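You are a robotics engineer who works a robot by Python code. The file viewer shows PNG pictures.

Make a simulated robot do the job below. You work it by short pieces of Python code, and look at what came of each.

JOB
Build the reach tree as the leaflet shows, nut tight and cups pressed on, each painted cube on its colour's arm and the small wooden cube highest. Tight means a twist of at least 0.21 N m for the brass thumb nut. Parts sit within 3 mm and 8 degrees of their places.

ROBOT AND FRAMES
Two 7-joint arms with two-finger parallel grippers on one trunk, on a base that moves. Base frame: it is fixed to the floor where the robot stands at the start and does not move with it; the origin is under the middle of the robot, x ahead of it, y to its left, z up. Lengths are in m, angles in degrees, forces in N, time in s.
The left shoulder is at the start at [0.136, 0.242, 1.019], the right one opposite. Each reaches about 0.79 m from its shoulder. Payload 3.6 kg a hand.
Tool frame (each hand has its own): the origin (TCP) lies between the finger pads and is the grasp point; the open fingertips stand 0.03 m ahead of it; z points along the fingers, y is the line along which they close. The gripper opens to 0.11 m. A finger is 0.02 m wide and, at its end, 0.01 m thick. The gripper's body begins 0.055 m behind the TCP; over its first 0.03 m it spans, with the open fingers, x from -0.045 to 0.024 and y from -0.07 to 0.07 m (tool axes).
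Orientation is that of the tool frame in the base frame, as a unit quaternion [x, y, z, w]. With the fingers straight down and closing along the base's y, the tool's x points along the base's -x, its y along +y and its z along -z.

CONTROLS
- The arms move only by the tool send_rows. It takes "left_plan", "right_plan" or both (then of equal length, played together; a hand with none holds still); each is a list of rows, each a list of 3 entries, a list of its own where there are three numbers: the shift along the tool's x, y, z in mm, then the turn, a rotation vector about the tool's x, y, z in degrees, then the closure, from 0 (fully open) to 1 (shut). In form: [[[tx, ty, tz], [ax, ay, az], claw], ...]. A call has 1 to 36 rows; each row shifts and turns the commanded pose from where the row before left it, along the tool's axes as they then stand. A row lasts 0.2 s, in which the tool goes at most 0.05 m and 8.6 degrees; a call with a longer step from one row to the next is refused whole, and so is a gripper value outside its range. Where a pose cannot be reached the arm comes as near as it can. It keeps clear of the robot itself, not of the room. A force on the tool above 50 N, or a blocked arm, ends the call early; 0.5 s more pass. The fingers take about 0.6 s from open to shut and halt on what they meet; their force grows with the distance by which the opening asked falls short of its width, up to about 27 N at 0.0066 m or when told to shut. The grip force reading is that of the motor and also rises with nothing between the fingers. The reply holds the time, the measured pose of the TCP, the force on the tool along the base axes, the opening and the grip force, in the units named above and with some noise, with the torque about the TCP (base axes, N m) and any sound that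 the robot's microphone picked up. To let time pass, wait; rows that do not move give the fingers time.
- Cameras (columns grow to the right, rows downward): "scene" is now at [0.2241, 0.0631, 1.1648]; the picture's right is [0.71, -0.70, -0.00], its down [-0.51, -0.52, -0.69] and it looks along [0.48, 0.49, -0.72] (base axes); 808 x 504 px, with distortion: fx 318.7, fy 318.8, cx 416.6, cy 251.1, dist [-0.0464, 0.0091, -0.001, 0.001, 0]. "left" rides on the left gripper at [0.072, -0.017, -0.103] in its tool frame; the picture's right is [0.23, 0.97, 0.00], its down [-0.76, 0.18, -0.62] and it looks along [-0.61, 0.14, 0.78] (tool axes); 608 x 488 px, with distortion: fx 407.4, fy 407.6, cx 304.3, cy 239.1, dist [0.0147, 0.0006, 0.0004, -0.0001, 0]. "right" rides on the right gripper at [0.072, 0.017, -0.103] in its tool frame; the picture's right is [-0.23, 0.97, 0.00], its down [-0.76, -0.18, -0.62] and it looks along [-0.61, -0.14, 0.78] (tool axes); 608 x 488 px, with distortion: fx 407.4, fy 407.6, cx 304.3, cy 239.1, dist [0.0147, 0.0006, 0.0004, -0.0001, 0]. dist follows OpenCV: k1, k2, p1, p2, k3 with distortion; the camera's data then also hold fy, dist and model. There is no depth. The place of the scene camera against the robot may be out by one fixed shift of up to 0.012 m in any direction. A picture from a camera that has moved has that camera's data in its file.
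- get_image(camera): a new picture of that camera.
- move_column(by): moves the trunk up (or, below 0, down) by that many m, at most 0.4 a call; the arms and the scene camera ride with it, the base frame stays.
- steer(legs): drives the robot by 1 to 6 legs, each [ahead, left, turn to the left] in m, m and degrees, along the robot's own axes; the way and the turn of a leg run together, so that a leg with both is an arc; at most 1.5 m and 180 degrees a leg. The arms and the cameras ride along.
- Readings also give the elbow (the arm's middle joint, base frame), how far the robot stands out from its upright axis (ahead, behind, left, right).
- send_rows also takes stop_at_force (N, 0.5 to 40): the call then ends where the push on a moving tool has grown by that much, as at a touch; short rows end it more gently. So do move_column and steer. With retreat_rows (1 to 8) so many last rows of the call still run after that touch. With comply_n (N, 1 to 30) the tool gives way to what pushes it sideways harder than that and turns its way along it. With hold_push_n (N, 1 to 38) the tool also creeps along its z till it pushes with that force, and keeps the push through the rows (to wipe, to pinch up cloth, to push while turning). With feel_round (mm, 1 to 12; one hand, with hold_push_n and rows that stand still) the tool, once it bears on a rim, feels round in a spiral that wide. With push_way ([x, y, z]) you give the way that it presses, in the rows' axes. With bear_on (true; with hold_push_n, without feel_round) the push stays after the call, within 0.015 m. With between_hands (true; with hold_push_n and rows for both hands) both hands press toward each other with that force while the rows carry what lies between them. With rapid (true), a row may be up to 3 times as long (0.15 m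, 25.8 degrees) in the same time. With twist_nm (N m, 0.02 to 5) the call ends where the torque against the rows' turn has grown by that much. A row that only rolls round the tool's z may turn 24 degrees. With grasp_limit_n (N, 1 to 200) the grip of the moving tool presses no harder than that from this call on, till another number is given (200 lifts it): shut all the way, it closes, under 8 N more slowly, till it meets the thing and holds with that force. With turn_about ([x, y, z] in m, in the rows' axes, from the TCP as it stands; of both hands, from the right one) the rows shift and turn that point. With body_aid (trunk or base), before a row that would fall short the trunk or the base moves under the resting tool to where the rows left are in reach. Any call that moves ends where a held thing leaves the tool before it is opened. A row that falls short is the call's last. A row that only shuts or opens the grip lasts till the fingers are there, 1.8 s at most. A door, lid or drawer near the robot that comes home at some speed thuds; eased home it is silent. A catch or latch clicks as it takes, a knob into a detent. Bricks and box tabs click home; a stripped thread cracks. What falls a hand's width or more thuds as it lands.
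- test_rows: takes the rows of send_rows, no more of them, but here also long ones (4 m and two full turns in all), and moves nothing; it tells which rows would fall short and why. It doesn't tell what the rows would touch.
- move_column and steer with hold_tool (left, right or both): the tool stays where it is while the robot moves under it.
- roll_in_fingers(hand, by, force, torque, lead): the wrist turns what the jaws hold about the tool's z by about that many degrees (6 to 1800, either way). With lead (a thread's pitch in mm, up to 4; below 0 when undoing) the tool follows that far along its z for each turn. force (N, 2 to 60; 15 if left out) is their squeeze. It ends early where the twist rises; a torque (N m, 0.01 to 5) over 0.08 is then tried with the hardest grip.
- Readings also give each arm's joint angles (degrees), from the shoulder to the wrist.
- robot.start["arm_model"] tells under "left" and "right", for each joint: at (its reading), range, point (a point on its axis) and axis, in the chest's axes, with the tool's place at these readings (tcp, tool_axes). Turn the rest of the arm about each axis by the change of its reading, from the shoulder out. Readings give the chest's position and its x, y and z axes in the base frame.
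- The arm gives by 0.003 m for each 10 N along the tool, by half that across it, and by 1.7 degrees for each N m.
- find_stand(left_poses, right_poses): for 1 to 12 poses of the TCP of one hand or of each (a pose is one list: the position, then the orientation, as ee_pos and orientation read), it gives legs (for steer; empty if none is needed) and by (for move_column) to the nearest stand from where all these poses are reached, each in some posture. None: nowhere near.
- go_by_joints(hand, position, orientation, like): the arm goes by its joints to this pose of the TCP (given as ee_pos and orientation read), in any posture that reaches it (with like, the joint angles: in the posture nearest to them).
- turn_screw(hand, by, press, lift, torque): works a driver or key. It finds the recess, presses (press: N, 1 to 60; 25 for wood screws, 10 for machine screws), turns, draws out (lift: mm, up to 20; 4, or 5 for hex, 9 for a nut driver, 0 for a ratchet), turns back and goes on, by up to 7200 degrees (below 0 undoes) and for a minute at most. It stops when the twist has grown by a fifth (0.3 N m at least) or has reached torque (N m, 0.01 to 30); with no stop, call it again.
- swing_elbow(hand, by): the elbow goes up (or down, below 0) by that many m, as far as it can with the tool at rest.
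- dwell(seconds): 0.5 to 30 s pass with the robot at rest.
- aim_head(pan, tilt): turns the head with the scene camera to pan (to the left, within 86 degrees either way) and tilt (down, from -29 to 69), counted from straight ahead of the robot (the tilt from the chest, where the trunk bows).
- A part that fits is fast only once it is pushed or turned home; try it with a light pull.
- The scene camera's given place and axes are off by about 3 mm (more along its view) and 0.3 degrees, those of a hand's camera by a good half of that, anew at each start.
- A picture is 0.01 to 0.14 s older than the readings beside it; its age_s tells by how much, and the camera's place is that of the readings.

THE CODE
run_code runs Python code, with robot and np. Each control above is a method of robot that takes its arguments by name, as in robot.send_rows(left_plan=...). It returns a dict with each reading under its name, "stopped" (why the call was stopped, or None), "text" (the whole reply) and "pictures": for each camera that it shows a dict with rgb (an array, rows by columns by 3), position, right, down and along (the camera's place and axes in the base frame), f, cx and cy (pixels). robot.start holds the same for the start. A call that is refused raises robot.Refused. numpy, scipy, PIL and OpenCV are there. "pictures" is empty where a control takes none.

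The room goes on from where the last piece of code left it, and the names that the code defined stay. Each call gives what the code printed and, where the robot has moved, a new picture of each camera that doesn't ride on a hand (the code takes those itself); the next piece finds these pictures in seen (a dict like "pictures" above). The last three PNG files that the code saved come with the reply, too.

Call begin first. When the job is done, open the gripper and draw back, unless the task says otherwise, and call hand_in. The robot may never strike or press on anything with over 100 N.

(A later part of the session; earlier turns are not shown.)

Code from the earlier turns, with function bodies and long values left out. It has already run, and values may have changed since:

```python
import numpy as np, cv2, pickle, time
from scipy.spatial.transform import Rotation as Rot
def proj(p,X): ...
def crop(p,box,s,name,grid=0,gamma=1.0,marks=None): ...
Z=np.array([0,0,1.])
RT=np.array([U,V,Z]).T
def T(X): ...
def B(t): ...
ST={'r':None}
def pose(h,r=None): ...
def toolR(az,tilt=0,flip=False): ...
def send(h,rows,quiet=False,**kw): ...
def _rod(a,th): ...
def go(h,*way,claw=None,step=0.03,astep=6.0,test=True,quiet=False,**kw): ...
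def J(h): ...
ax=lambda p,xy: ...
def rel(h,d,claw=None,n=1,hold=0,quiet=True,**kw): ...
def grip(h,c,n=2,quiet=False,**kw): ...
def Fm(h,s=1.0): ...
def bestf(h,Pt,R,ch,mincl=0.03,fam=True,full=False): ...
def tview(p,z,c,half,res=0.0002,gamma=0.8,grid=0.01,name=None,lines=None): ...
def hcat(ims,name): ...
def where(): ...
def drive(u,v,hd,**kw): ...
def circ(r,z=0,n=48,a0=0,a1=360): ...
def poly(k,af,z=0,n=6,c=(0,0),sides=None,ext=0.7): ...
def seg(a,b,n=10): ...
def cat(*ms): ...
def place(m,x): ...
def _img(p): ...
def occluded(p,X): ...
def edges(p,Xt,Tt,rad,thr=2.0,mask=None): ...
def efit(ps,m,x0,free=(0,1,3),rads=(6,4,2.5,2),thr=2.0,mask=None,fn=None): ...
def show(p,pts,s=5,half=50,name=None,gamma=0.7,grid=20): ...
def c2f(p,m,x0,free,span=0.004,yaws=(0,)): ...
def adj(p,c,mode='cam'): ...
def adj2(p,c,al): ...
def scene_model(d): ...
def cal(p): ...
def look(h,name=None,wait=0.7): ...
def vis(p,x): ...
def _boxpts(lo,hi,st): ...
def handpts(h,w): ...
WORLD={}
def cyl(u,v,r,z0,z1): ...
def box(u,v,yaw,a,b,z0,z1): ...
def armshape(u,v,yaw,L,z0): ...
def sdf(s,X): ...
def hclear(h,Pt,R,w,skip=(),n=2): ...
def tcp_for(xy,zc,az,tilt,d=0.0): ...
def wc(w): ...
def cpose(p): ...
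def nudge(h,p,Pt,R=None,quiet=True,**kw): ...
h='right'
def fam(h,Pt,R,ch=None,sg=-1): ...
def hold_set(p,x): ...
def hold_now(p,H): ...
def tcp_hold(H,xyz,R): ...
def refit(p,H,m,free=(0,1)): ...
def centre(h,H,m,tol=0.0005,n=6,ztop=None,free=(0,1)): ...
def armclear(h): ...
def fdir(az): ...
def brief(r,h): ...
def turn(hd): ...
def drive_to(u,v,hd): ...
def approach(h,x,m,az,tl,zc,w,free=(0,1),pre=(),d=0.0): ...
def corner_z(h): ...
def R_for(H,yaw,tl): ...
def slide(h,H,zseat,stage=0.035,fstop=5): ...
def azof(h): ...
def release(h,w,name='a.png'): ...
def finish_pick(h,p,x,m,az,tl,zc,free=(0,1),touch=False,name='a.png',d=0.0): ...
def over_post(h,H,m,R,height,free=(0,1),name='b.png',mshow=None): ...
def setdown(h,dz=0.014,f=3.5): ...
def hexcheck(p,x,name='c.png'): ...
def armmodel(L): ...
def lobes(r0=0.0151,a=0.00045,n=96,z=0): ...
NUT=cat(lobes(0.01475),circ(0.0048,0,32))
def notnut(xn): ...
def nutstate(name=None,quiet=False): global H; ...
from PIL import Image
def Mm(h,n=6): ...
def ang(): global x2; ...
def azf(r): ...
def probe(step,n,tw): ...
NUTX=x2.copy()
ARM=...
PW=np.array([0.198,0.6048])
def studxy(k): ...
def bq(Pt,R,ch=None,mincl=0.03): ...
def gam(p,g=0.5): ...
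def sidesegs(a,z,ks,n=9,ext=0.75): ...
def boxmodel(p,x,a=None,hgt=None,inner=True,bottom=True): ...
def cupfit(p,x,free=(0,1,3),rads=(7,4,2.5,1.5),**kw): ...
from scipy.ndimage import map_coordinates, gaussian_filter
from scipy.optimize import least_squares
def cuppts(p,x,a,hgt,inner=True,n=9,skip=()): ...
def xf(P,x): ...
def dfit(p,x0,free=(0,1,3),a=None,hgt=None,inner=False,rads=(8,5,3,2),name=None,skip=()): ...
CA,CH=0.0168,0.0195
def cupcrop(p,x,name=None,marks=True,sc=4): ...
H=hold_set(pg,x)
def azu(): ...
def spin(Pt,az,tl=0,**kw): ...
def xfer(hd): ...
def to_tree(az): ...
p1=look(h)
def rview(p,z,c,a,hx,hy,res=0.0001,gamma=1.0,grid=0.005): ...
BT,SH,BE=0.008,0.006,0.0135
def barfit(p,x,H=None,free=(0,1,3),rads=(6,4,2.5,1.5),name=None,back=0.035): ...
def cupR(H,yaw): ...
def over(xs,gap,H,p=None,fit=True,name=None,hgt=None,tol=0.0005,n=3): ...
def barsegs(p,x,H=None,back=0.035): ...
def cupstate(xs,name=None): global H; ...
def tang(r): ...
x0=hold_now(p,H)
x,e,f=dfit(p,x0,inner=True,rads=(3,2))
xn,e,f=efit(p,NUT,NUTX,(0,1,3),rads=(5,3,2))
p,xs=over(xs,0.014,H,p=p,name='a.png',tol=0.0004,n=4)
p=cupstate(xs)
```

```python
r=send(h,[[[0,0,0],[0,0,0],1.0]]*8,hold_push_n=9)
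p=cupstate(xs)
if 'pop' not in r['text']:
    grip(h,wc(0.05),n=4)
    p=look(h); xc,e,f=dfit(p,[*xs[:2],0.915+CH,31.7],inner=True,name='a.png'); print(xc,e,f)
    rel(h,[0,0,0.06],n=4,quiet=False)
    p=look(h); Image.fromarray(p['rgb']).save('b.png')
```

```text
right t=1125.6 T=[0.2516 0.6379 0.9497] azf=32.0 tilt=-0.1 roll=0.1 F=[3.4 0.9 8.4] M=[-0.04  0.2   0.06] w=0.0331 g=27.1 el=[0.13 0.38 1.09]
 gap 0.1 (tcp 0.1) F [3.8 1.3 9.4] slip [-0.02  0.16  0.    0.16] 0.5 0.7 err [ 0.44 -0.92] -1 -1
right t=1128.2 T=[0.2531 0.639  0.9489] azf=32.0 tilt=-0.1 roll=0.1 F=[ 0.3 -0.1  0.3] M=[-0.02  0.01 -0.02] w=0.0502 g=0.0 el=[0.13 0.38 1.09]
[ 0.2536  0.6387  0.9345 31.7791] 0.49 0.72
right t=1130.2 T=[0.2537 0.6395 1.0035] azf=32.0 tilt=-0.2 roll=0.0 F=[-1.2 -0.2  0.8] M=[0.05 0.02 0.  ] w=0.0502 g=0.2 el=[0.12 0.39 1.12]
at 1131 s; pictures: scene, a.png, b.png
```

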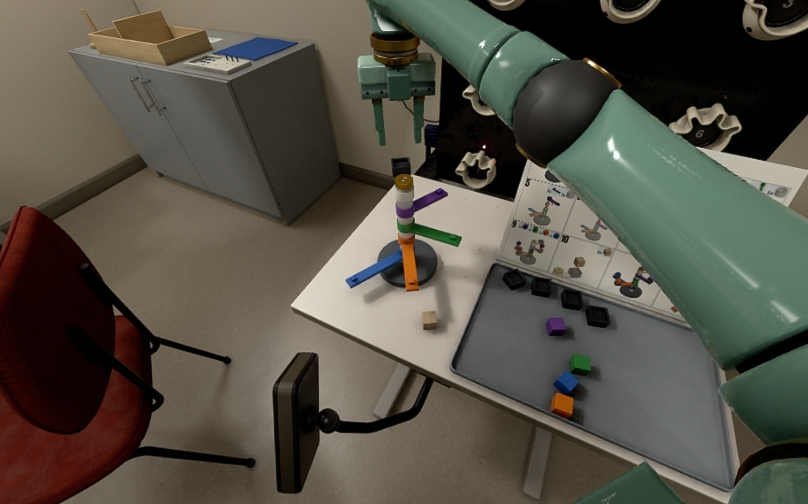

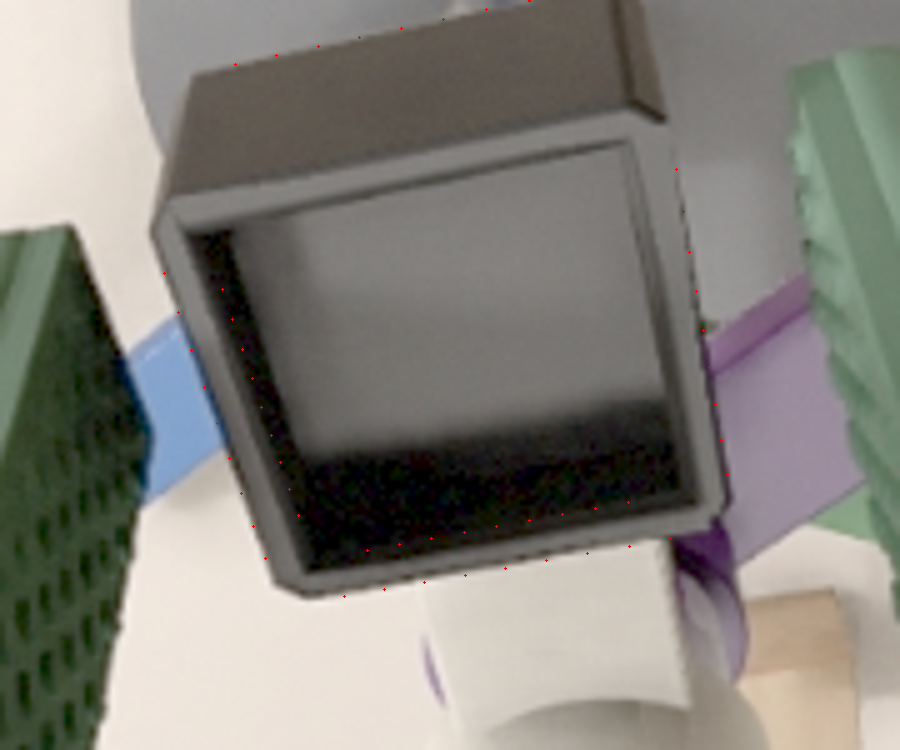

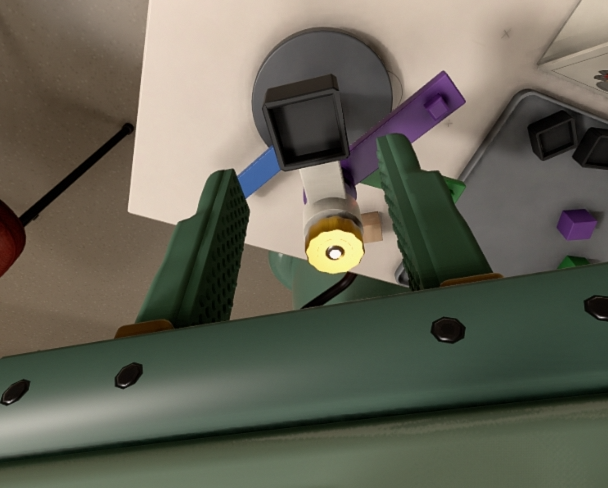

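```python
xn,e,f=efit(p,NUT,NUTX,(0,1,3),rads=(5,3,2)); print('nut',xn,e,f)
DONE={'white':xc.copy()}
ARM['white']=(31.7,0.065,0.907)
def to_tray(az,hd):
    P=T(pose(h)[0]); 
    if P[2]<1.02: go(h,([P[0],P[1],1.03],None))
    spin(xfer(45.7),np.clip(az+(45.7-hd),-190,90)); turn(hd); print(J(h),armclear(h))
def pickcup(x,az,w,tl=0,zt=0.759,via=True):
    global H
    x=np.array([x[0],x[1],0.7237+CH,x[2]]); da=az-x[3]
    def tp(x,up): 
        R=toolR(x[3]+da,tl,True); return np.r_[x[:2],0.736+up]-(RT.T@R)[:,2]*(zt-0.736),R
    Pt,R=tp(x,0.057)
    if via: spin([min(Pt[0],0.19),Pt[1],0.92],az,tl,claw=wc(w))
    go(h,(Pt,R),claw=wc(w)); print(J(h),armclear(h))
    p=look(h); x,e,f=dfit(p,x); print(' fit',x,e,f)
    nudge(h,p,*tp(x,0.022))
    p=look(h); x,e,f=dfit(p,x,inner=True,rads=(5,3,2)); off=cpose(p)[0]-tp(x,0)[0]; print(' fit',x,e,f,np.round(off*1e3,1))
    cupcrop(p,x,'a.png',sc=5)
    return p,x,tp
def takecup(p,x,tp):
    global H
    r=nudge(h,p,*tp(x,0.0005),step=0.003,stop_at_force=4,quiet=False)
    if r['stopped']: raise RuntimeError('touched')
    p=look(h); x,e,f=dfit(p,x,inner=True,rads=(5,3,2)); off=cpose(p)[0]-tp(x,0)[0]; print(' fit',x,e,f,np.round(off*1e3,1))
    if np.linalg.norm(off[:2])>0.0013 or off[2]>0.003: rel(h,[-off[0]*0.7,-off[1]*0.7,-max(off[2]-0.001,0)])
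    grip(h,1.0,n=3)
    pg=look(h); x,e,f=dfit(pg,x,inner=True,rads=(5,3,2)); H=hold_set(pg,x); print(' held',x,e,f,H['o'])
    rel(h,[0,0,0.012],n=3); rel(h,[0,0,0.04],n=4)
    p=look(h); x0=hold_now(p,H); x,e,f=dfit(p,x0,inner=True,rads=(4,3,2)); print(' lifted',np.round((x-x0)*[1e3,1e3,1e3,1],2),e,f)
    hcat([cupcrop(pg,hold_now(pg,H)),cupcrop(p,x0)],'a.png')
CUP={'cup1':[0.2441,0.3814,47.8],'cup2':[0.2472,0.3269,11.6],'cup3':[0.2406,0.2675,13.6],'cup4':[0.2206,0.219,14]}
WORLD.pop('cup5',None)
to_tray(-76,12)
p,x,tp=pickcup(CUP['cup4'],-76,0.046)
```

```text
nut [   0.1993    0.6054    0.9435 -163.1208] 0.454847423650334 0.8984375
right t=1131.5 T=[0.2523 0.6386 1.031 ] azf=32.0 tilt=-0.2 roll=0.0 F=[-0.7  1.   0.8] M=[-0.   -0.01  0.02] w=0.0502 g=0.0 el=[0.11 0.4  1.14]
right t=1134.8 T=[0.1369 0.5019 1.0297] azf=-42.5 tilt=0.3 roll=-0.2 F=[0.  1.  0.1] M=[-0.01 -0.    0.01] w=0.0502 g=0.0 el=[0.19 0.22 1.17]
drive (array([-0.3607,  0.2803]), 11.700000000000003) None [0.56, 0.311, 0.695, 0.496] []
[ 117.5   42.6  -87.5  102.8  146.  -123.8   12.6] 0.233
right t=1139.5 T=[0.1892 0.22   0.9204] azf=-76.1 tilt=-0.1 roll=0.3 F=[ 0.9 -0.9  0. ] M=[ 0.04  0.   -0.01] w=0.0463 g=0.1 el=[ 0.09 -0.05  1.1 ]
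right t=1140.9 T=[0.2204 0.2178 0.8164] azf=-75.9 tilt=0.1 roll=-0.2 F=[-0.7 -0.5  0. ] M=[-0.01 -0.   -0.02] w=0.0463 g=0.1 el=[ 0.08 -0.04  1.03]
[  87.9   35.1  -85.6   90.5  109.7 -103.6   -4.3] 0.081
 fit [ 0.2207  0.2189  0.7432 14.7914] 0.4 0.67
 fit [ 0.22    0.2192  0.7432 14.1225] 0.41 0.57 [ 1.1  1.1 21.7]
at 1143 s; pictures: scene, a.png
```

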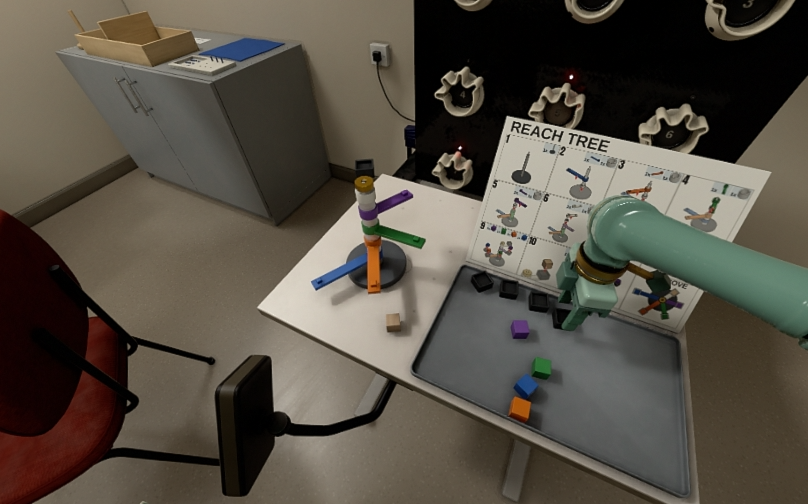

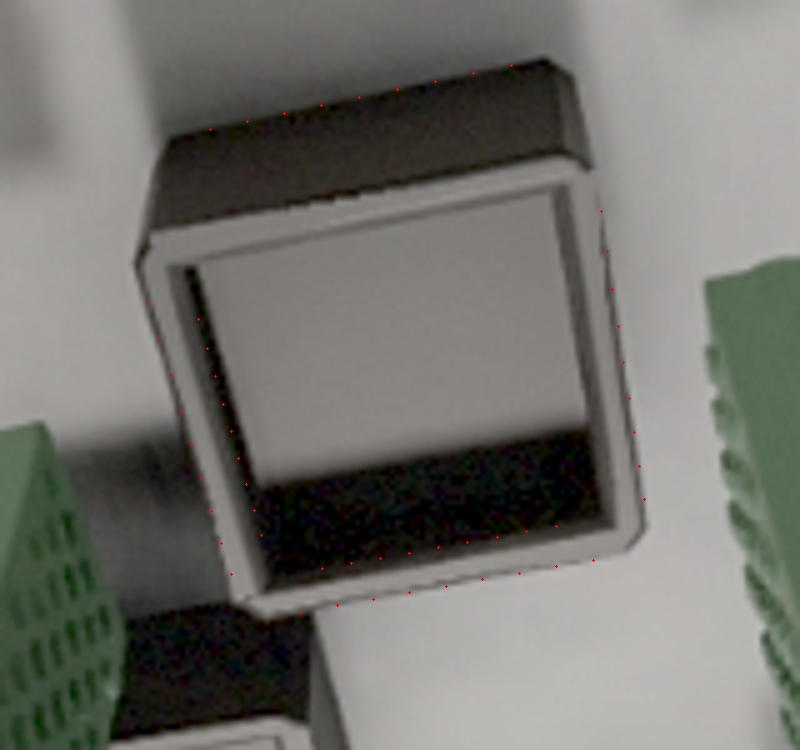

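```python
takecup(p,x,tp); WORLD.pop('cup4',None)
def above(k,H,hgt=None):
    hgt=CH if hgt is None else hgt
    a,L,z=ARM[k]; s=studxy(k); a=(a+220)%360-220
    spin([*s,1.03],a); 
    R=cupR(H,a); Pt=tcp_hold(H,[*(s-0.012*fdir(a)[:2]),z+BT+0.045+hgt],R)
    go(h,([*s,Pt[2]+0.03],R),(Pt,R)); print(J(h),armclear(h))
    p=look(h); xs,e,f=barfit(p,[*s,z+BT,a],H,rads=(12,7,4,2,1.5),name='b.png'); print(' stud',xs,e,f,'dir',np.degrees(np.arctan2(*(xs[:2]-PW)[::-1])),'L',np.linalg.norm(xs[:2]-PW))
    return p,xs
to_tree(-30)
p,xs=above('purple',H)
```

```text
right t=1145.4 T=[0.2205 0.2184 0.7592] azf=-75.9 tilt=0.2 roll=-0.1 F=[-0.4  0.2  0.2] M=[ 0.01 -0.    0.  ] w=0.0463 g=0.0 el=[ 0.08 -0.03  1.  ]
 fit [ 0.2206  0.2178  0.7432 14.3579] 0.37 0.63 [-0.9  0.5  0.1]
right t=1147.1 T=[0.2208 0.2182 0.759 ] azf=-75.9 tilt=0.2 roll=-0.1 F=[ 0.3 -0.   0.6] M=[0.   0.01 0.01] w=0.0332 g=26.9 el=[ 0.08 -0.03  1.  ]
 held [ 0.2212  0.218   0.7432 14.1212] 0.45 0.69 [ 0.0005 -0.0012  0.0156]
 lifted [ 0.01 -0.02  0.    0.04] 0.56 0.7
right t=1151.9 T=[0.19   0.2177 0.8998] azf=-75.8 tilt=-0.3 roll=-0.1 F=[ 0.5 -0.  -0.1] M=[-0.01  0.03  0.  ] w=0.0332 g=27.0 el=[ 0.08 -0.05  1.08]
right t=1153.4 T=[0.1743 0.1844 1.0292] azf=-64.2 tilt=-0.1 roll=0.1 F=[ 0.5 -0.4  0.6] M=[-0.01 -0.    0.  ] w=0.0332 g=26.8 el=[ 0.07 -0.08  1.17]
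drive (array([-0.3566,  0.2813]), 45.900000000000006) None [0.561, 0.318, 0.695, 0.5] []
(array([-0.3566,  0.2813]), 45.900000000000006) [ 116.2   43.4  -85.8  103.4  146.7 -125.5    1.7] 0.167
right t=1158.1 T=[0.2693 0.5674 1.0306] azf=-29.8 tilt=0.1 roll=0.2 F=[0.1 0.7 0.4] M=[-0.01 -0.02 -0.01] w=0.0328 g=26.6 el=[0.18 0.3  1.15]
right t=1159.3 T=[0.2545 0.5682 0.9569] azf=-29.8 tilt=0.1 roll=-0.1 F=[ 0.5  0.8 -0.4] M=[-0.02  0.03 -0.04] w=0.033 g=26.8 el=[0.19 0.29 1.1 ]
[ 102.    31.5  -79.1   67.3  127.5 -122.9  -26.1] 0.132
 stud [  0.2681   0.5668   0.877  -27.0306] 0.27 0.89 dir -28.422813233643364 L 0.07974496666595814
at 1160 s; pictures: scene, a.png, b.png
```

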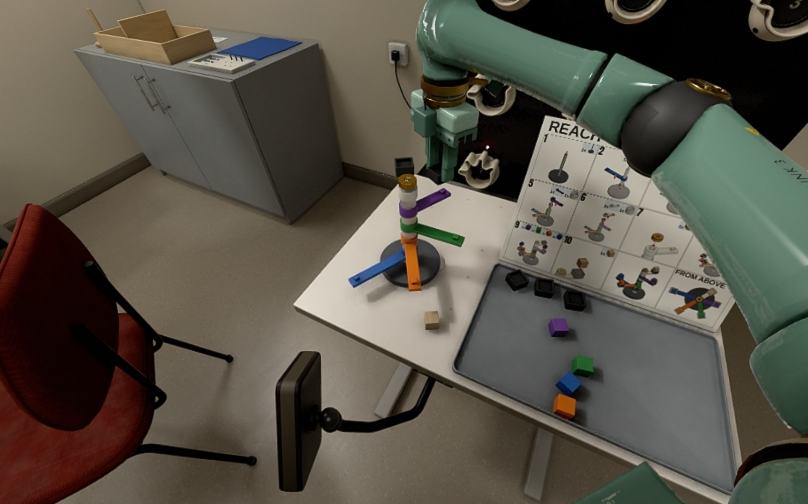

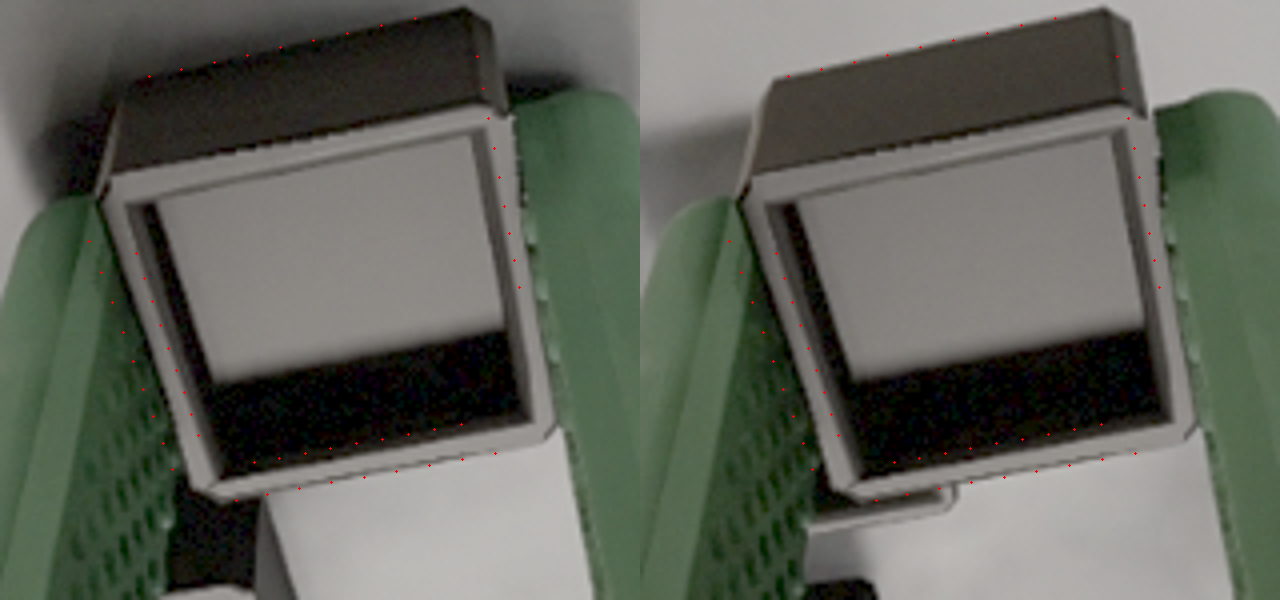

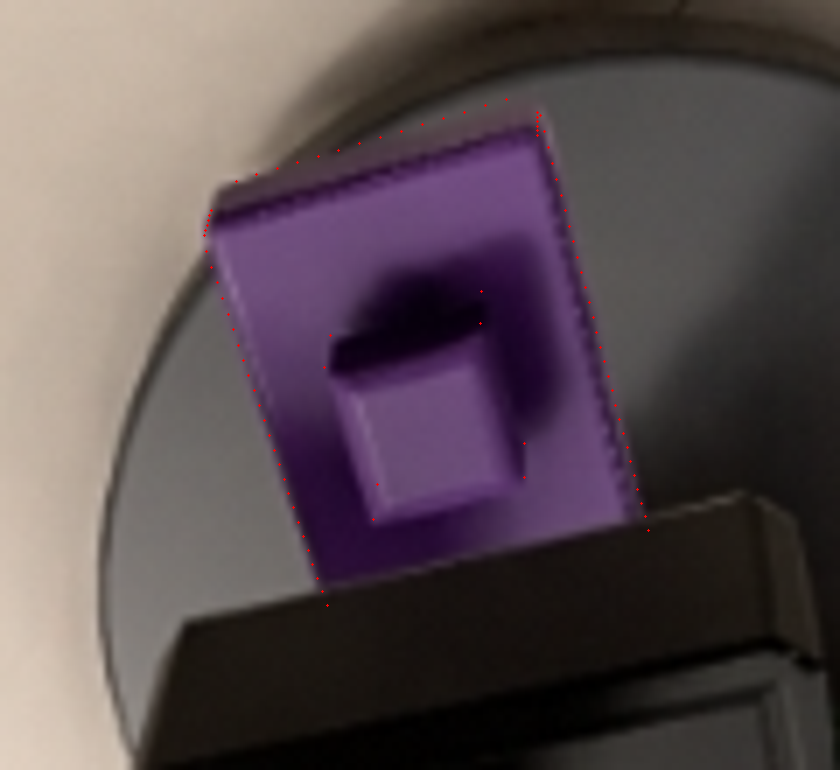

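```python
def heldmodel(k):
    """k: index of the side that faces the camera"""
    c=0.0016; a=CA; S=[seg([a,-0.012,-CH],[a,0.012,-CH],12),seg([-a,-0.011,-0.0003],[-a,0.011,-0.0003],10)]
    for s in (1,-1):
        S.append(seg([a-c,s*a,-0.003],[a-c,s*a,-CH+0.002],12))
        S.append(seg([-0.010,s*a,-0.0003],[0.012,s*a,-0.0003],8))
    m=cat(*S); Rk=_rod(Z,k*np.pi/2)
    return tuple(q@Rk.T for q in m)
def heldfit(p,H,name=None,y0=None):
    H=dict(H)
    if y0 is not None: H['o']=np.array([H['o'][0],y0,H['o'][2]])
    x0=hold_now(p,H); Rt=RT.T@cpose(p)[1]; az=np.degrees(np.arctan2(Rt[1,0],Rt[0,0])); k=int(round((az-x0[3])/90))%4
    m=heldmodel(k); x,e,f=efit(gam(p,0.5),m,x0,(0,1),rads=(4,2.5,1.5))
    H2=dict(H); H2['o']=Rt.T@(x[:3]-cpose(p)[0])
    if name:
        c=proj(p,B(x[None,:3]))[0]; crop(gam(p),(int(c[0]-75),int(c[1]-80),int(c[0]+75),int(c[1]+60)),6,name,marks=proj(p,B(place(m,x)[0])))
    print(' held o',H2['o'],round(e,2),round(f,2))
    return H2
for y0 in (0.0003,0.001,0.0017): H2=heldfit(p,H,'a.png',y0)
```

```text
held o [0.0021 0.0013 0.0156] 0.39 0.58
 held o [0.0021 0.0013 0.0156] 0.39 0.58
 held o [0.0021 0.0013 0.0156] 0.39 0.58
at 1160 s; pictures: a.png
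```

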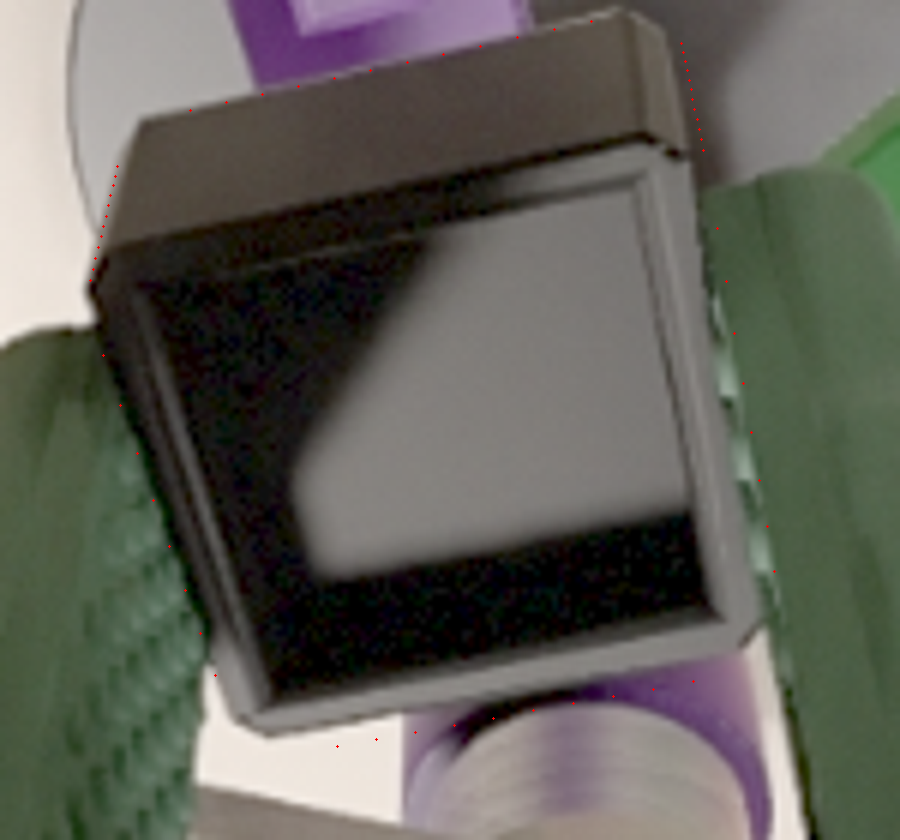

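```python
def held6(p,H,name=None,o0=None,free=(0,1,2,4)):
    """fit of the held cup in the tool frame: o, and small turns about tool x,y,z"""
    Pt,R=cpose(p); Rt=RT.T@R; c=0.0016; a=CA
    S=[([a,-0.012,CH],[a,0.012,CH],12),([a,-0.012,0.0003],[a,0.012,0.0003],8),([-a,-0.011,0.0003],[-a,0.011,0.0003],12)]
    for s in (1,-1): S+=[([a-c,s*a,0.003],[a-c,s*a,CH-0.002],12),([-0.013,s*a,0.0003],[0.012,s*a,0.0003],10)]
    P=np.vstack([np.linspace(u,v,n) for u,v,n in S]); Tn=np.vstack([np.tile((np.array(v)-u)/np.linalg.norm(np.array(v)-u),(n,1)) for u,v,n in S])
    g=gaussian_filter((p['rgb']/255.)**0.5*255,(0.6,0.6,0)); y=np.r_[(H['o'] if o0 is None else np.array(o0))*1e3,0,0,0.]; free=list(free)
    W=lambda P,y: B((P@Rot.from_rotvec(np.radians(y[3:])).as_matrix().T+y[:3]*1e-3)@Rt.T+Pt)
    for rad in (6,4,2.5,1.5):
        uv=proj(p,W(P,y)); t=proj(p,W(P+1e-3*Tn,y))-uv; t/=np.linalg.norm(t,axis=1)[:,None]; n=np.c_[t[:,1],-t[:,0]]; s=np.arange(-rad-.5,rad+.51,0.25)
        pr=np.stack([sum(map_coordinates(g[...,ch],[uv[:,1,None]+s*n[:,1,None]+w*t[:,1,None],uv[:,0,None]+s*n[:,0,None]+w*t[:,0,None]],order=1) for w in (-1,0,1))/3 for ch in range(3)],-1)
        gr=np.linalg.norm(pr[:,4:]-pr[:,:-4],axis=2); ss=s[2:-2]; i=gr.argmax(1); ok=(gr.max(1)>6)&(i>0)&(i<len(ss)-1); tg=uv+ss[i][:,None]*n
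        def res(d):
            yy=y.copy(); yy[free]+=d; return np.r_[((proj(p,W(P[ok],yy))-tg[ok])*n[ok]).sum(1),0.1*d]
        sol=least_squares(res,np.zeros(len(free)),loss='soft_l1',f_scale=0.4); y[free]+=sol.x
    print(' held6',np.round(y,2),round(np.abs(sol.fun[:ok.sum()]).mean(),2),round(ok.mean(),2))
    if name: crop(gam(p),(230,105,380,250),6,name,marks=proj(p,W(P,y)))
    return y
held6(p1,H,o0=[0.0004,0.0003,0.0151],name='b.png')
y=held6(p,H,o0=[0.002,0.001,0.018],name='a.png')
y=held6(p,H,o0=[0.002,0.001,0.0156])
y=held6(p,H,o0=[0.001,0.001,0.020])
```

```text
held6 [-0.79  0.45 15.45  0.    4.77  0.  ] 0.44 0.93
 held6 [ 1.39  0.51 19.43  0.   -3.1   0.  ] 0.37 0.89
 held6 [ 1.38  0.51 19.47  0.   -3.08  0.  ] 0.37 0.89
 held6 [ 1.38  0.51 19.45  0.   -3.06  0.  ] 0.37 0.89
at 1160 s; pictures: b.png, a.png
```

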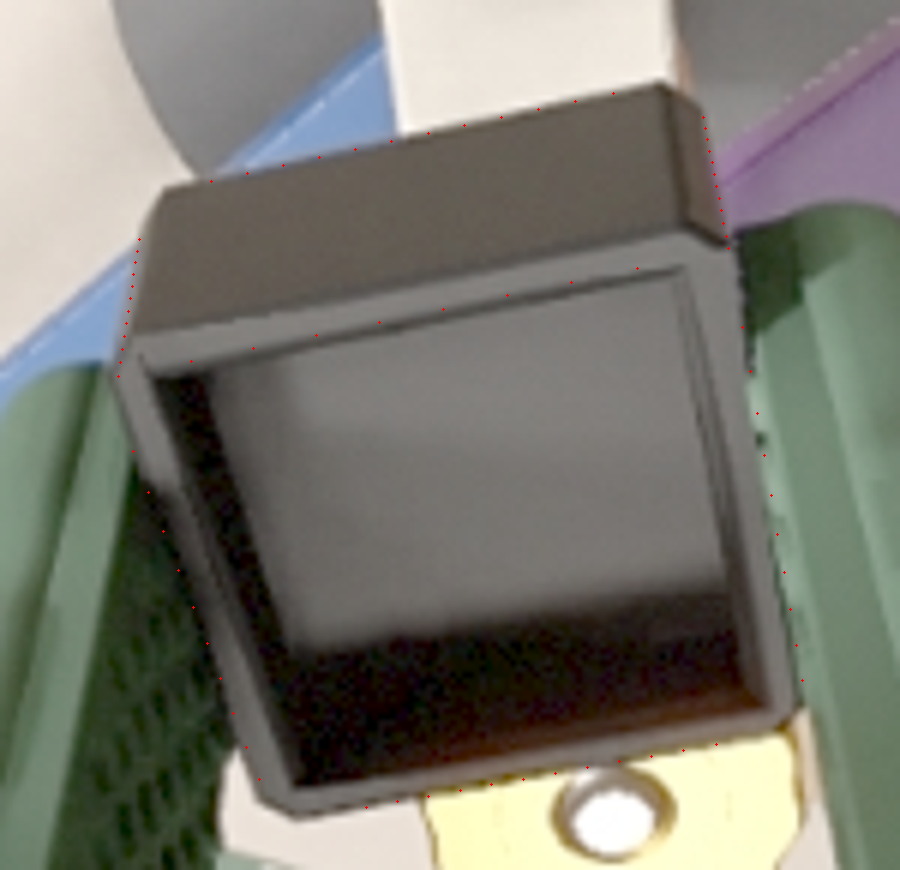

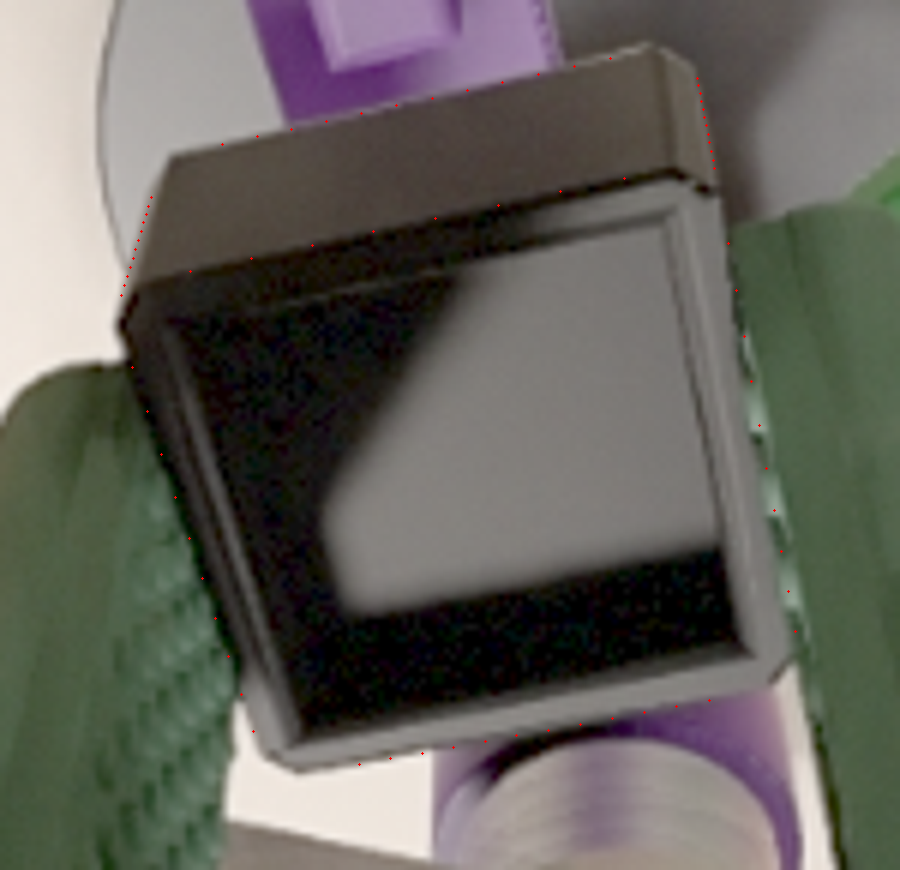

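```python
p=look(h,wait=1.5); y=held6(p,H,o0=[0.0014,0.0005,0.0194]); brief(ST['r'],h)
H0=dict(H); H=dict(o=y[:3]*1e-3,R=Rot.from_rotvec(np.radians(y[3:])).as_matrix()@H['R'])
xs[3]=-27.8
p,xs=over(xs,0.016,H,p=p,name='b.png',tol=0.0004,n=4)
y=held6(p,H0,o0=H['o'],name='a.png')
```

```text
held6 [ 1.39  0.52 19.41  0.   -3.04  0.  ] 0.38 0.89
right t=1161.5 T=[0.2545 0.5683 0.9574] azf=-29.8 tilt=0.1 roll=-0.1 F=[ 0.  -0.2 -0.2] M=[ 0.05  0.01 -0.01] w=0.033 g=26.8 el=[0.19 0.29 1.1 ]
 gap 16.2 stud [  0.2671   0.5684   0.877  -27.8   ] 0.19 1.0 err [-1.49  0.77] yaw 0.1
 gap 13.9 stud [  0.267    0.5676   0.877  -27.8   ] 0.19 0.89 err [-0.23  0.39] yaw 0.1
 gap 16.6 stud [  0.2667   0.568    0.877  -27.8   ] 0.24 0.83 err [ 0.73 -0.23] yaw -0.4
 gap 16.1 stud [  0.2664   0.5674   0.877  -27.8   ] 0.3 0.89 err [ 0.45 -0.5 ] yaw 0.2
 held6 [ 1.04  0.21 20.35  0.   -2.33  0.  ] 0.43 0.95
at 1168 s; pictures: scene, b.png, a.png
```

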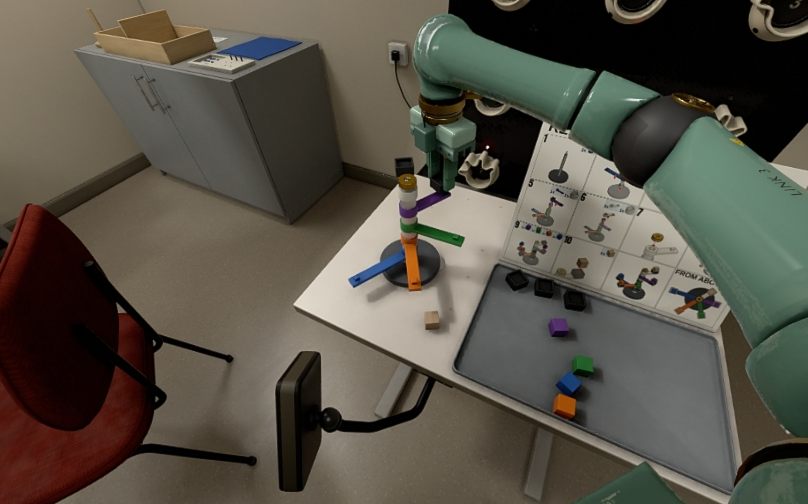

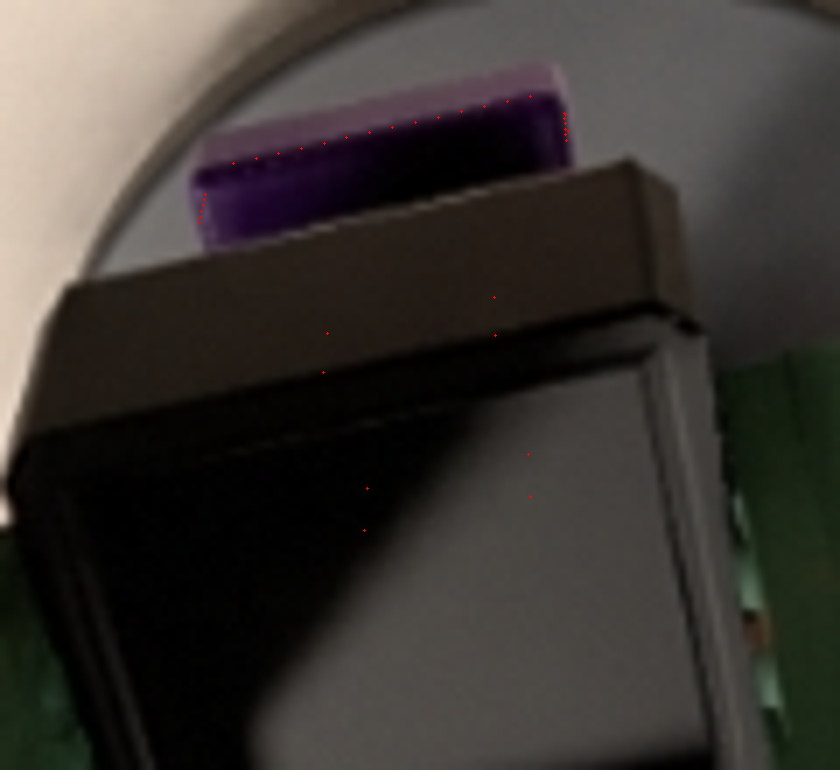

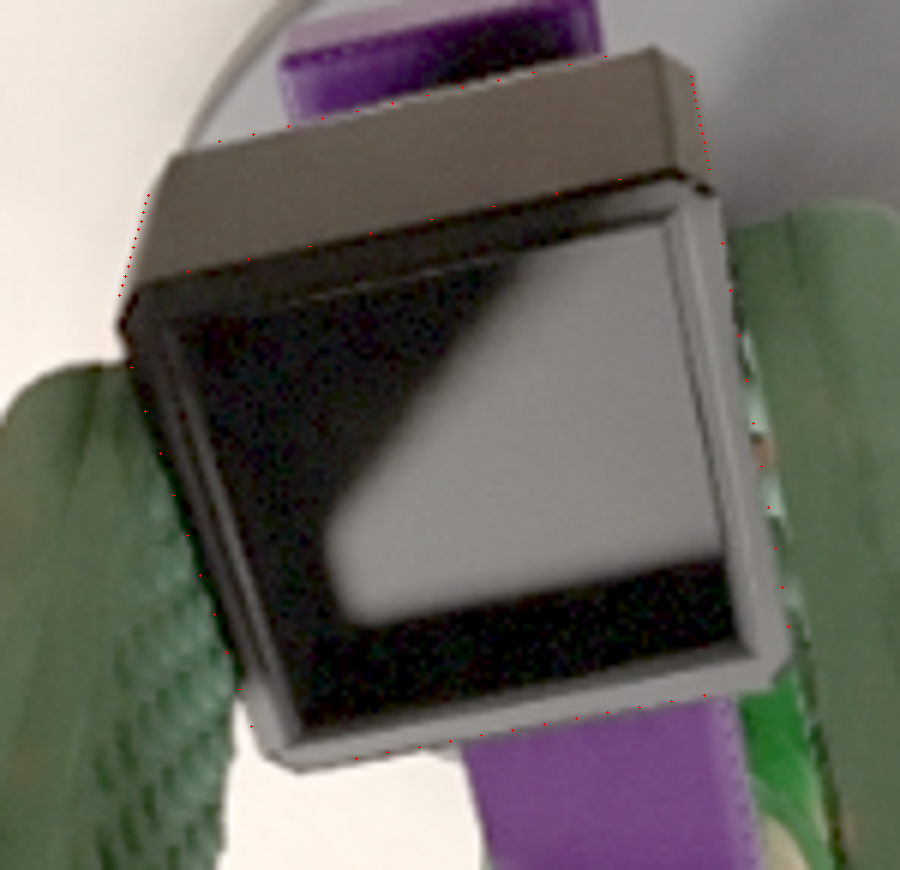

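```python
_barsegs0=barsegs
def barsegs(p,x,H=None,back=0.035):
    m=_barsegs0(p,x,H,back); a=np.array([BE-0.0004,-0.009,-0.0004]); b=np.array([BE-0.0004,0.009,-0.0004]); P=np.linspace(a,b,14); ok=True
    if H is not None:
        Pt,R=cpose(p); Rt=RT.T@R; cam=Rt.T@(T(p['position'])-Pt); Q=(xf(P,x)-Pt)@Rt
        zc=H['o'][2]+H.get('hgt',CH); t=(zc-cam[2])/(Q[:,2]-cam[2]); ok=(cam[0]+t*(Q[:,0]-cam[0])>H['o'][0]+H.get('a',CA)+0.0006).all()
    return cat(m,seg(a,b,14)) if ok else m
def barfit2(p,x,H=None,free=(0,1),name=None,back=0.01,span=0.003,rads=None):
    x=np.array(x,float); best_=None
    for d in np.arange(-span,span+1e-6,0.001):
        x0=x.copy(); x0[:2]+=d*fdir(x[3])[:2]
        try: xx,e,f=efit(gam(p,0.7),barsegs(p,x0,H,back),x0,free,rads=(3,2,1.5))
        except Exception: continue
        sc=f-0.3*e
        if best_ is None or sc>best_[0]: best_=(sc,xx,e,f)
    _,x,e,f=best_
    if name:
        m=barsegs(p,x,H,back); c=proj(p,B(x[None,:3]))[0]; st=np.array([[i*0.0048,j*0.0048,zz] for i in(1,-1) for j in(1,-1) for zz in(0,SH)])
        crop(gam(p,0.7),(int(c[0]-60),int(c[1]-60),int(c[0]+60),int(c[1]+25)),7,name,marks=proj(p,B(np.vstack([place(m,x)[0],xf(st,x)]))))
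    return x,round(e,2),round(f,2)
print(barfit2(p,xs,H,name='a.png'))
print(barfit2(p1,[0.256,0.635,0.915,28],None,name='b.png',back=0.015))
```

```text
(array([  0.2664,   0.5673,   0.877 , -27.8   ]), 0.22, 0.9)
(array([ 0.256 ,  0.6351,  0.915 , 28.    ]), 0.36, 0.91)
at 1168 s; pictures: a.png, b.png
```

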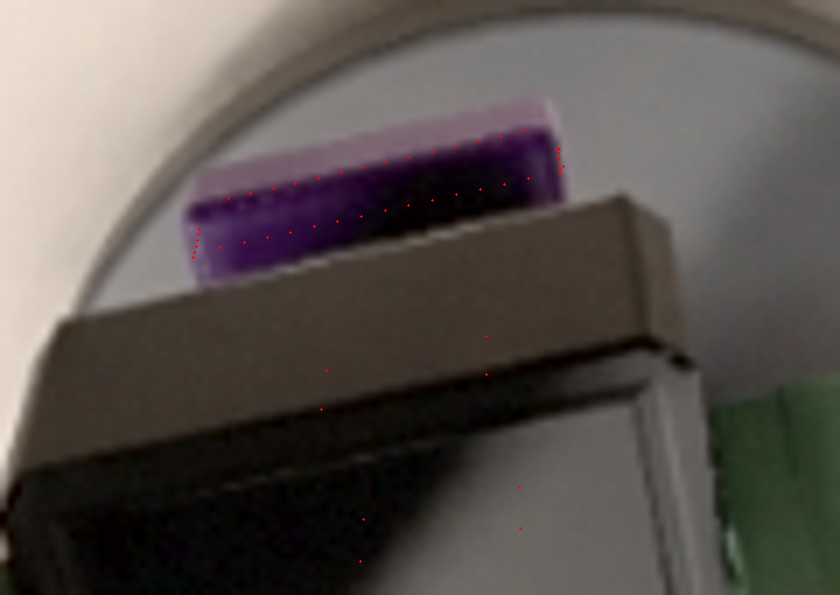

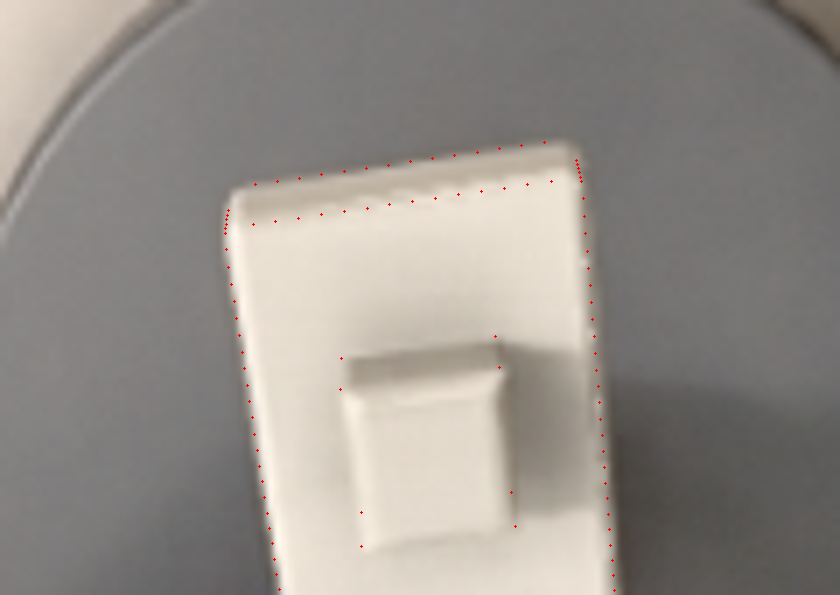

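```python
def over(xs,gap,H,p=None,name=None,hgt=None,tol=0.0005,n=3):
    hgt=CH if hgt is None else hgt; xs=np.array(xs); xs0=xs.copy()
    for i in range(n):
        R=cupR(H,xs[3]); Pt=tcp_hold(H,[xs[0],xs[1],xs[2]+gap+hgt],R)
        if p is None: go(h,(Pt,R))
        else: nudge(h,p,Pt,R,step=0.005)
        p=look(h); xc=hold_now(p,H)
        xs,e,f=barfit2(p,xs0,H,span=0,name=name)
        d=xs[:2]-xc[:2]; dz=xc[2]-hgt-xs[2]
        print(f' gap {dz*1e3:.1f} stud',np.round(xs,4),e,f,'err',np.round(d*1e3,2),'yaw',round((xs[3]-xc[3]+45)%90-45,1))
        if np.linalg.norm(d)<tol and abs(dz-gap)<0.002: break
    return p,xs
xs,e,f=barfit2(p,[0.268,0.5665,0.877,-27.8],H,span=0); print(xs,e,f)
p,xs=over(xs,0.013,H,p=p,name='a.png',n=4)
```

```text
[  0.268    0.5666   0.877  -27.8   ] 0.37 0.8
 gap 13.6 stud [  0.2683   0.5664   0.877  -27.8   ] 0.2 1.0 err [-0.9  -0.02] yaw 0.2
 gap 12.8 stud [  0.2676   0.5667   0.877  -27.8   ] 0.13 1.0 err [-0.61  0.64] yaw -0.4
 gap 12.5 stud [  0.2675   0.5667   0.877  -27.8   ] 0.44 0.65 err [0.88 0.37] yaw 0.1
 gap 13.7 stud [  0.2677   0.5666   0.877  -27.8   ] 0.28 0.63 err [ 0.03 -0.46] yaw 0.2
at 1173 s; pictures: scene, a.png
```

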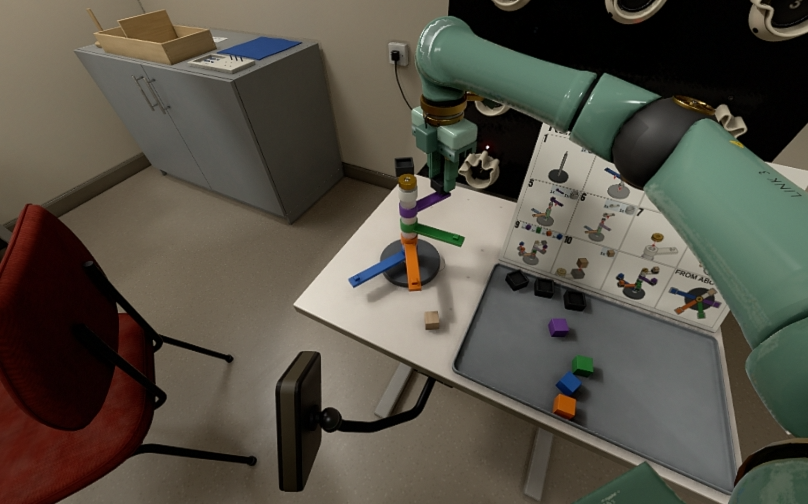

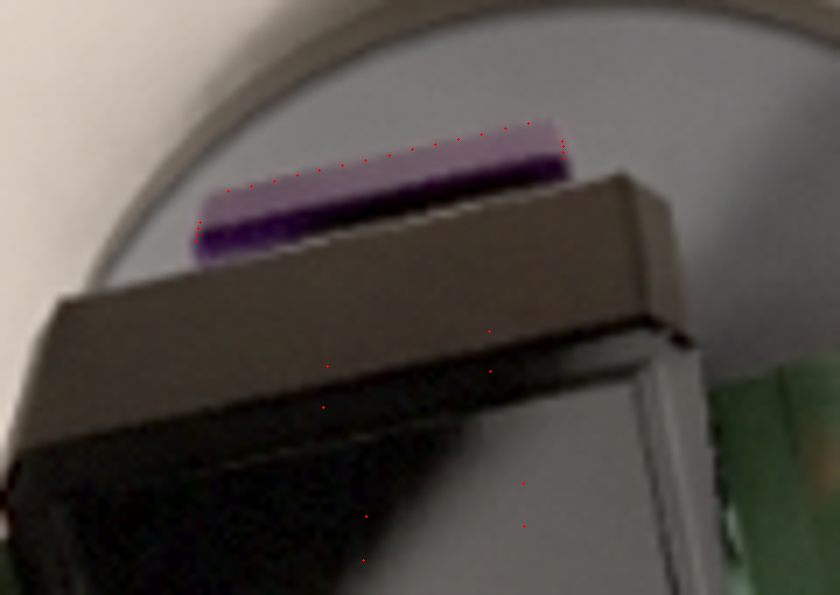

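```python
def cupstate(xs,name=None):
    F=Fm(h,0.6); p=look(h,wait=0); x0=hold_now(p,H); M=np.array(ST['r'][h+'_ft_torque'])@RT
    print(f' gap {(x0[2]-CH-xs[2])*1e3:.1f} (tcp {(T(pose(h)[0])[2]-H["o"][2]-CH-xs[2])*1e3:.1f}) F',np.round(F,1),'M',np.round(M,2),'err',np.round((xs-x0)[:2]*1e3,2))
    held6(p,H,name=name)
    return p
r=rel(h,[0,-0.0003,-0.017],n=17,stop_at_force=6,quiet=False)
p=cupstate(xs,'a.png')
```

```text
right t=1176.7 T=[0.2656 0.5673 0.9153] azf=-28.0 tilt=2.4 roll=-0.2 F=[-0.3  0.   2.2] M=[ 0.14  0.34 -0.02] w=0.033 g=27.2 el=[0.18 0.29 1.08] | heard: snap | stopped in row 17 (right hand): the force on the tool changed by as much as was asked
 gap 0.2 (tcp -0.6) F [-0.8  0.6  1.8] M [ 0.14  0.29 -0.03] err [-0.8   0.16]
 held6 [ 1.29  0.32 19.63  0.   -3.26  0.  ] 0.31 0.92
at 1177 s; pictures: scene, a.png
```

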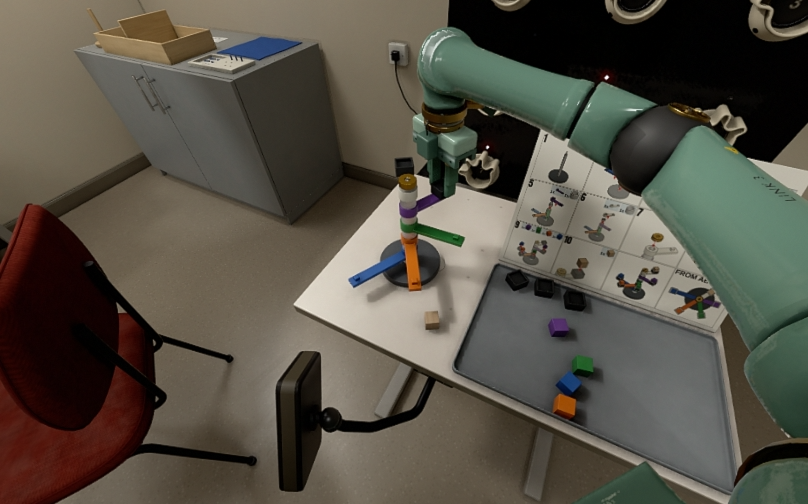

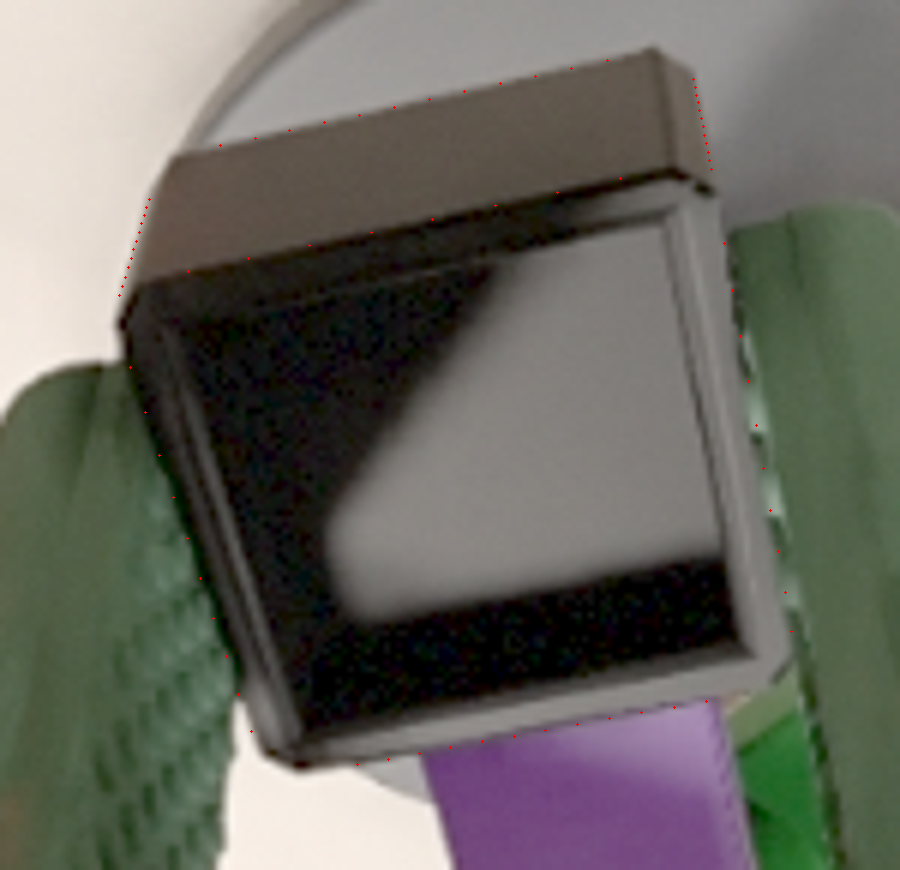

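```python
def letgo(k,xs,w=0.05):
    r=grip(h,wc(w),n=4)
    p=look(h); xc,e,f=dfit(p,[*xs[:2],xs[2]+CH,xs[3]],inner=False); print(' cup',xc,e,f); DONE[k]=xc
    a=crop(gam(p),(200,90,410,260),3,None)
    rel(h,[0,0,0.06],n=4,quiet=False)
    p=look(h); hcat([a,crop(p,(200,40,410,210),3,None)],'b.png')
    return p
p=letgo('purple',xs); ARM['purple']=(332,0.08,0.869)
to_tray(-166.4,12)
p,x,tp=pickcup(CUP['cup3'],-166.4,0.043)
```

```text
right t=1178.5 T=[0.2656 0.5677 0.9148] azf=-28.0 tilt=3.2 roll=-0.4 F=[-0.1  0.   0.2] M=[ 0.   -0.02  0.01] w=0.0499 g=0.0 el=[0.18 0.29 1.08]
 cup [  0.2684   0.5668   0.8965 -28.0284] 0.22 0.72
right t=1180.4 T=[0.2678 0.5689 0.9741] azf=-27.9 tilt=3.2 roll=-0.4 F=[0.4 0.3 0.3] M=[0.01 0.02 0.01] w=0.0499 g=0.0 el=[0.18 0.3  1.11]
right t=1182.0 T=[0.2659 0.5702 1.0305] azf=-28.0 tilt=3.1 roll=-0.2 F=[-0.4  0.1 -1. ] M=[ 0.01 -0.02  0.04] w=0.0499 g=0.1 el=[0.17 0.31 1.15]
right t=1186.0 T=[0.1395 0.5011 1.0294] azf=-132.8 tilt=-0.3 roll=-0.4 F=[ 0.8 -0.5 -0.4] M=[-0.02 -0.   -0.01] w=0.0499 g=0.1 el=[0.17 0.21 1.22]
drive (array([-0.357 ,  0.2782]), 11.799999999999997) None [0.557, 0.312, 0.695, 0.502] []
[ 133.8   42.  -109.1  103.   145.5 -105.9   89.1] 0.233
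right t=1190.9 T=[0.1888 0.2668 0.9191] azf=-166.4 tilt=0.1 roll=-0.1 F=[ 0.1 -0.2  0.4] M=[ 0.   -0.04 -0.02] w=0.0431 g=0.0 el=[0.09 0.   1.17]
right t=1192.3 T=[0.2411 0.268  0.8174] azf=-166.4 tilt=-0.0 roll=0.1 F=[-0.3  0.  -0.6] M=[-0.04  0.03  0.04] w=0.0431 g=0.0 el=[0.1  0.03 1.09]
[ 103.3   23.7 -108.7   78.8  118.6  -85.1   77.5] 0.06
 fit [ 0.2405  0.2697  0.7432 13.3672] 0.46 0.89
 fit [ 0.2405  0.2692  0.7432 13.7123] 0.23 0.93 [ 1.6 -0.  21. ]
at 1195 s; pictures: scene, b.png, a.png
```

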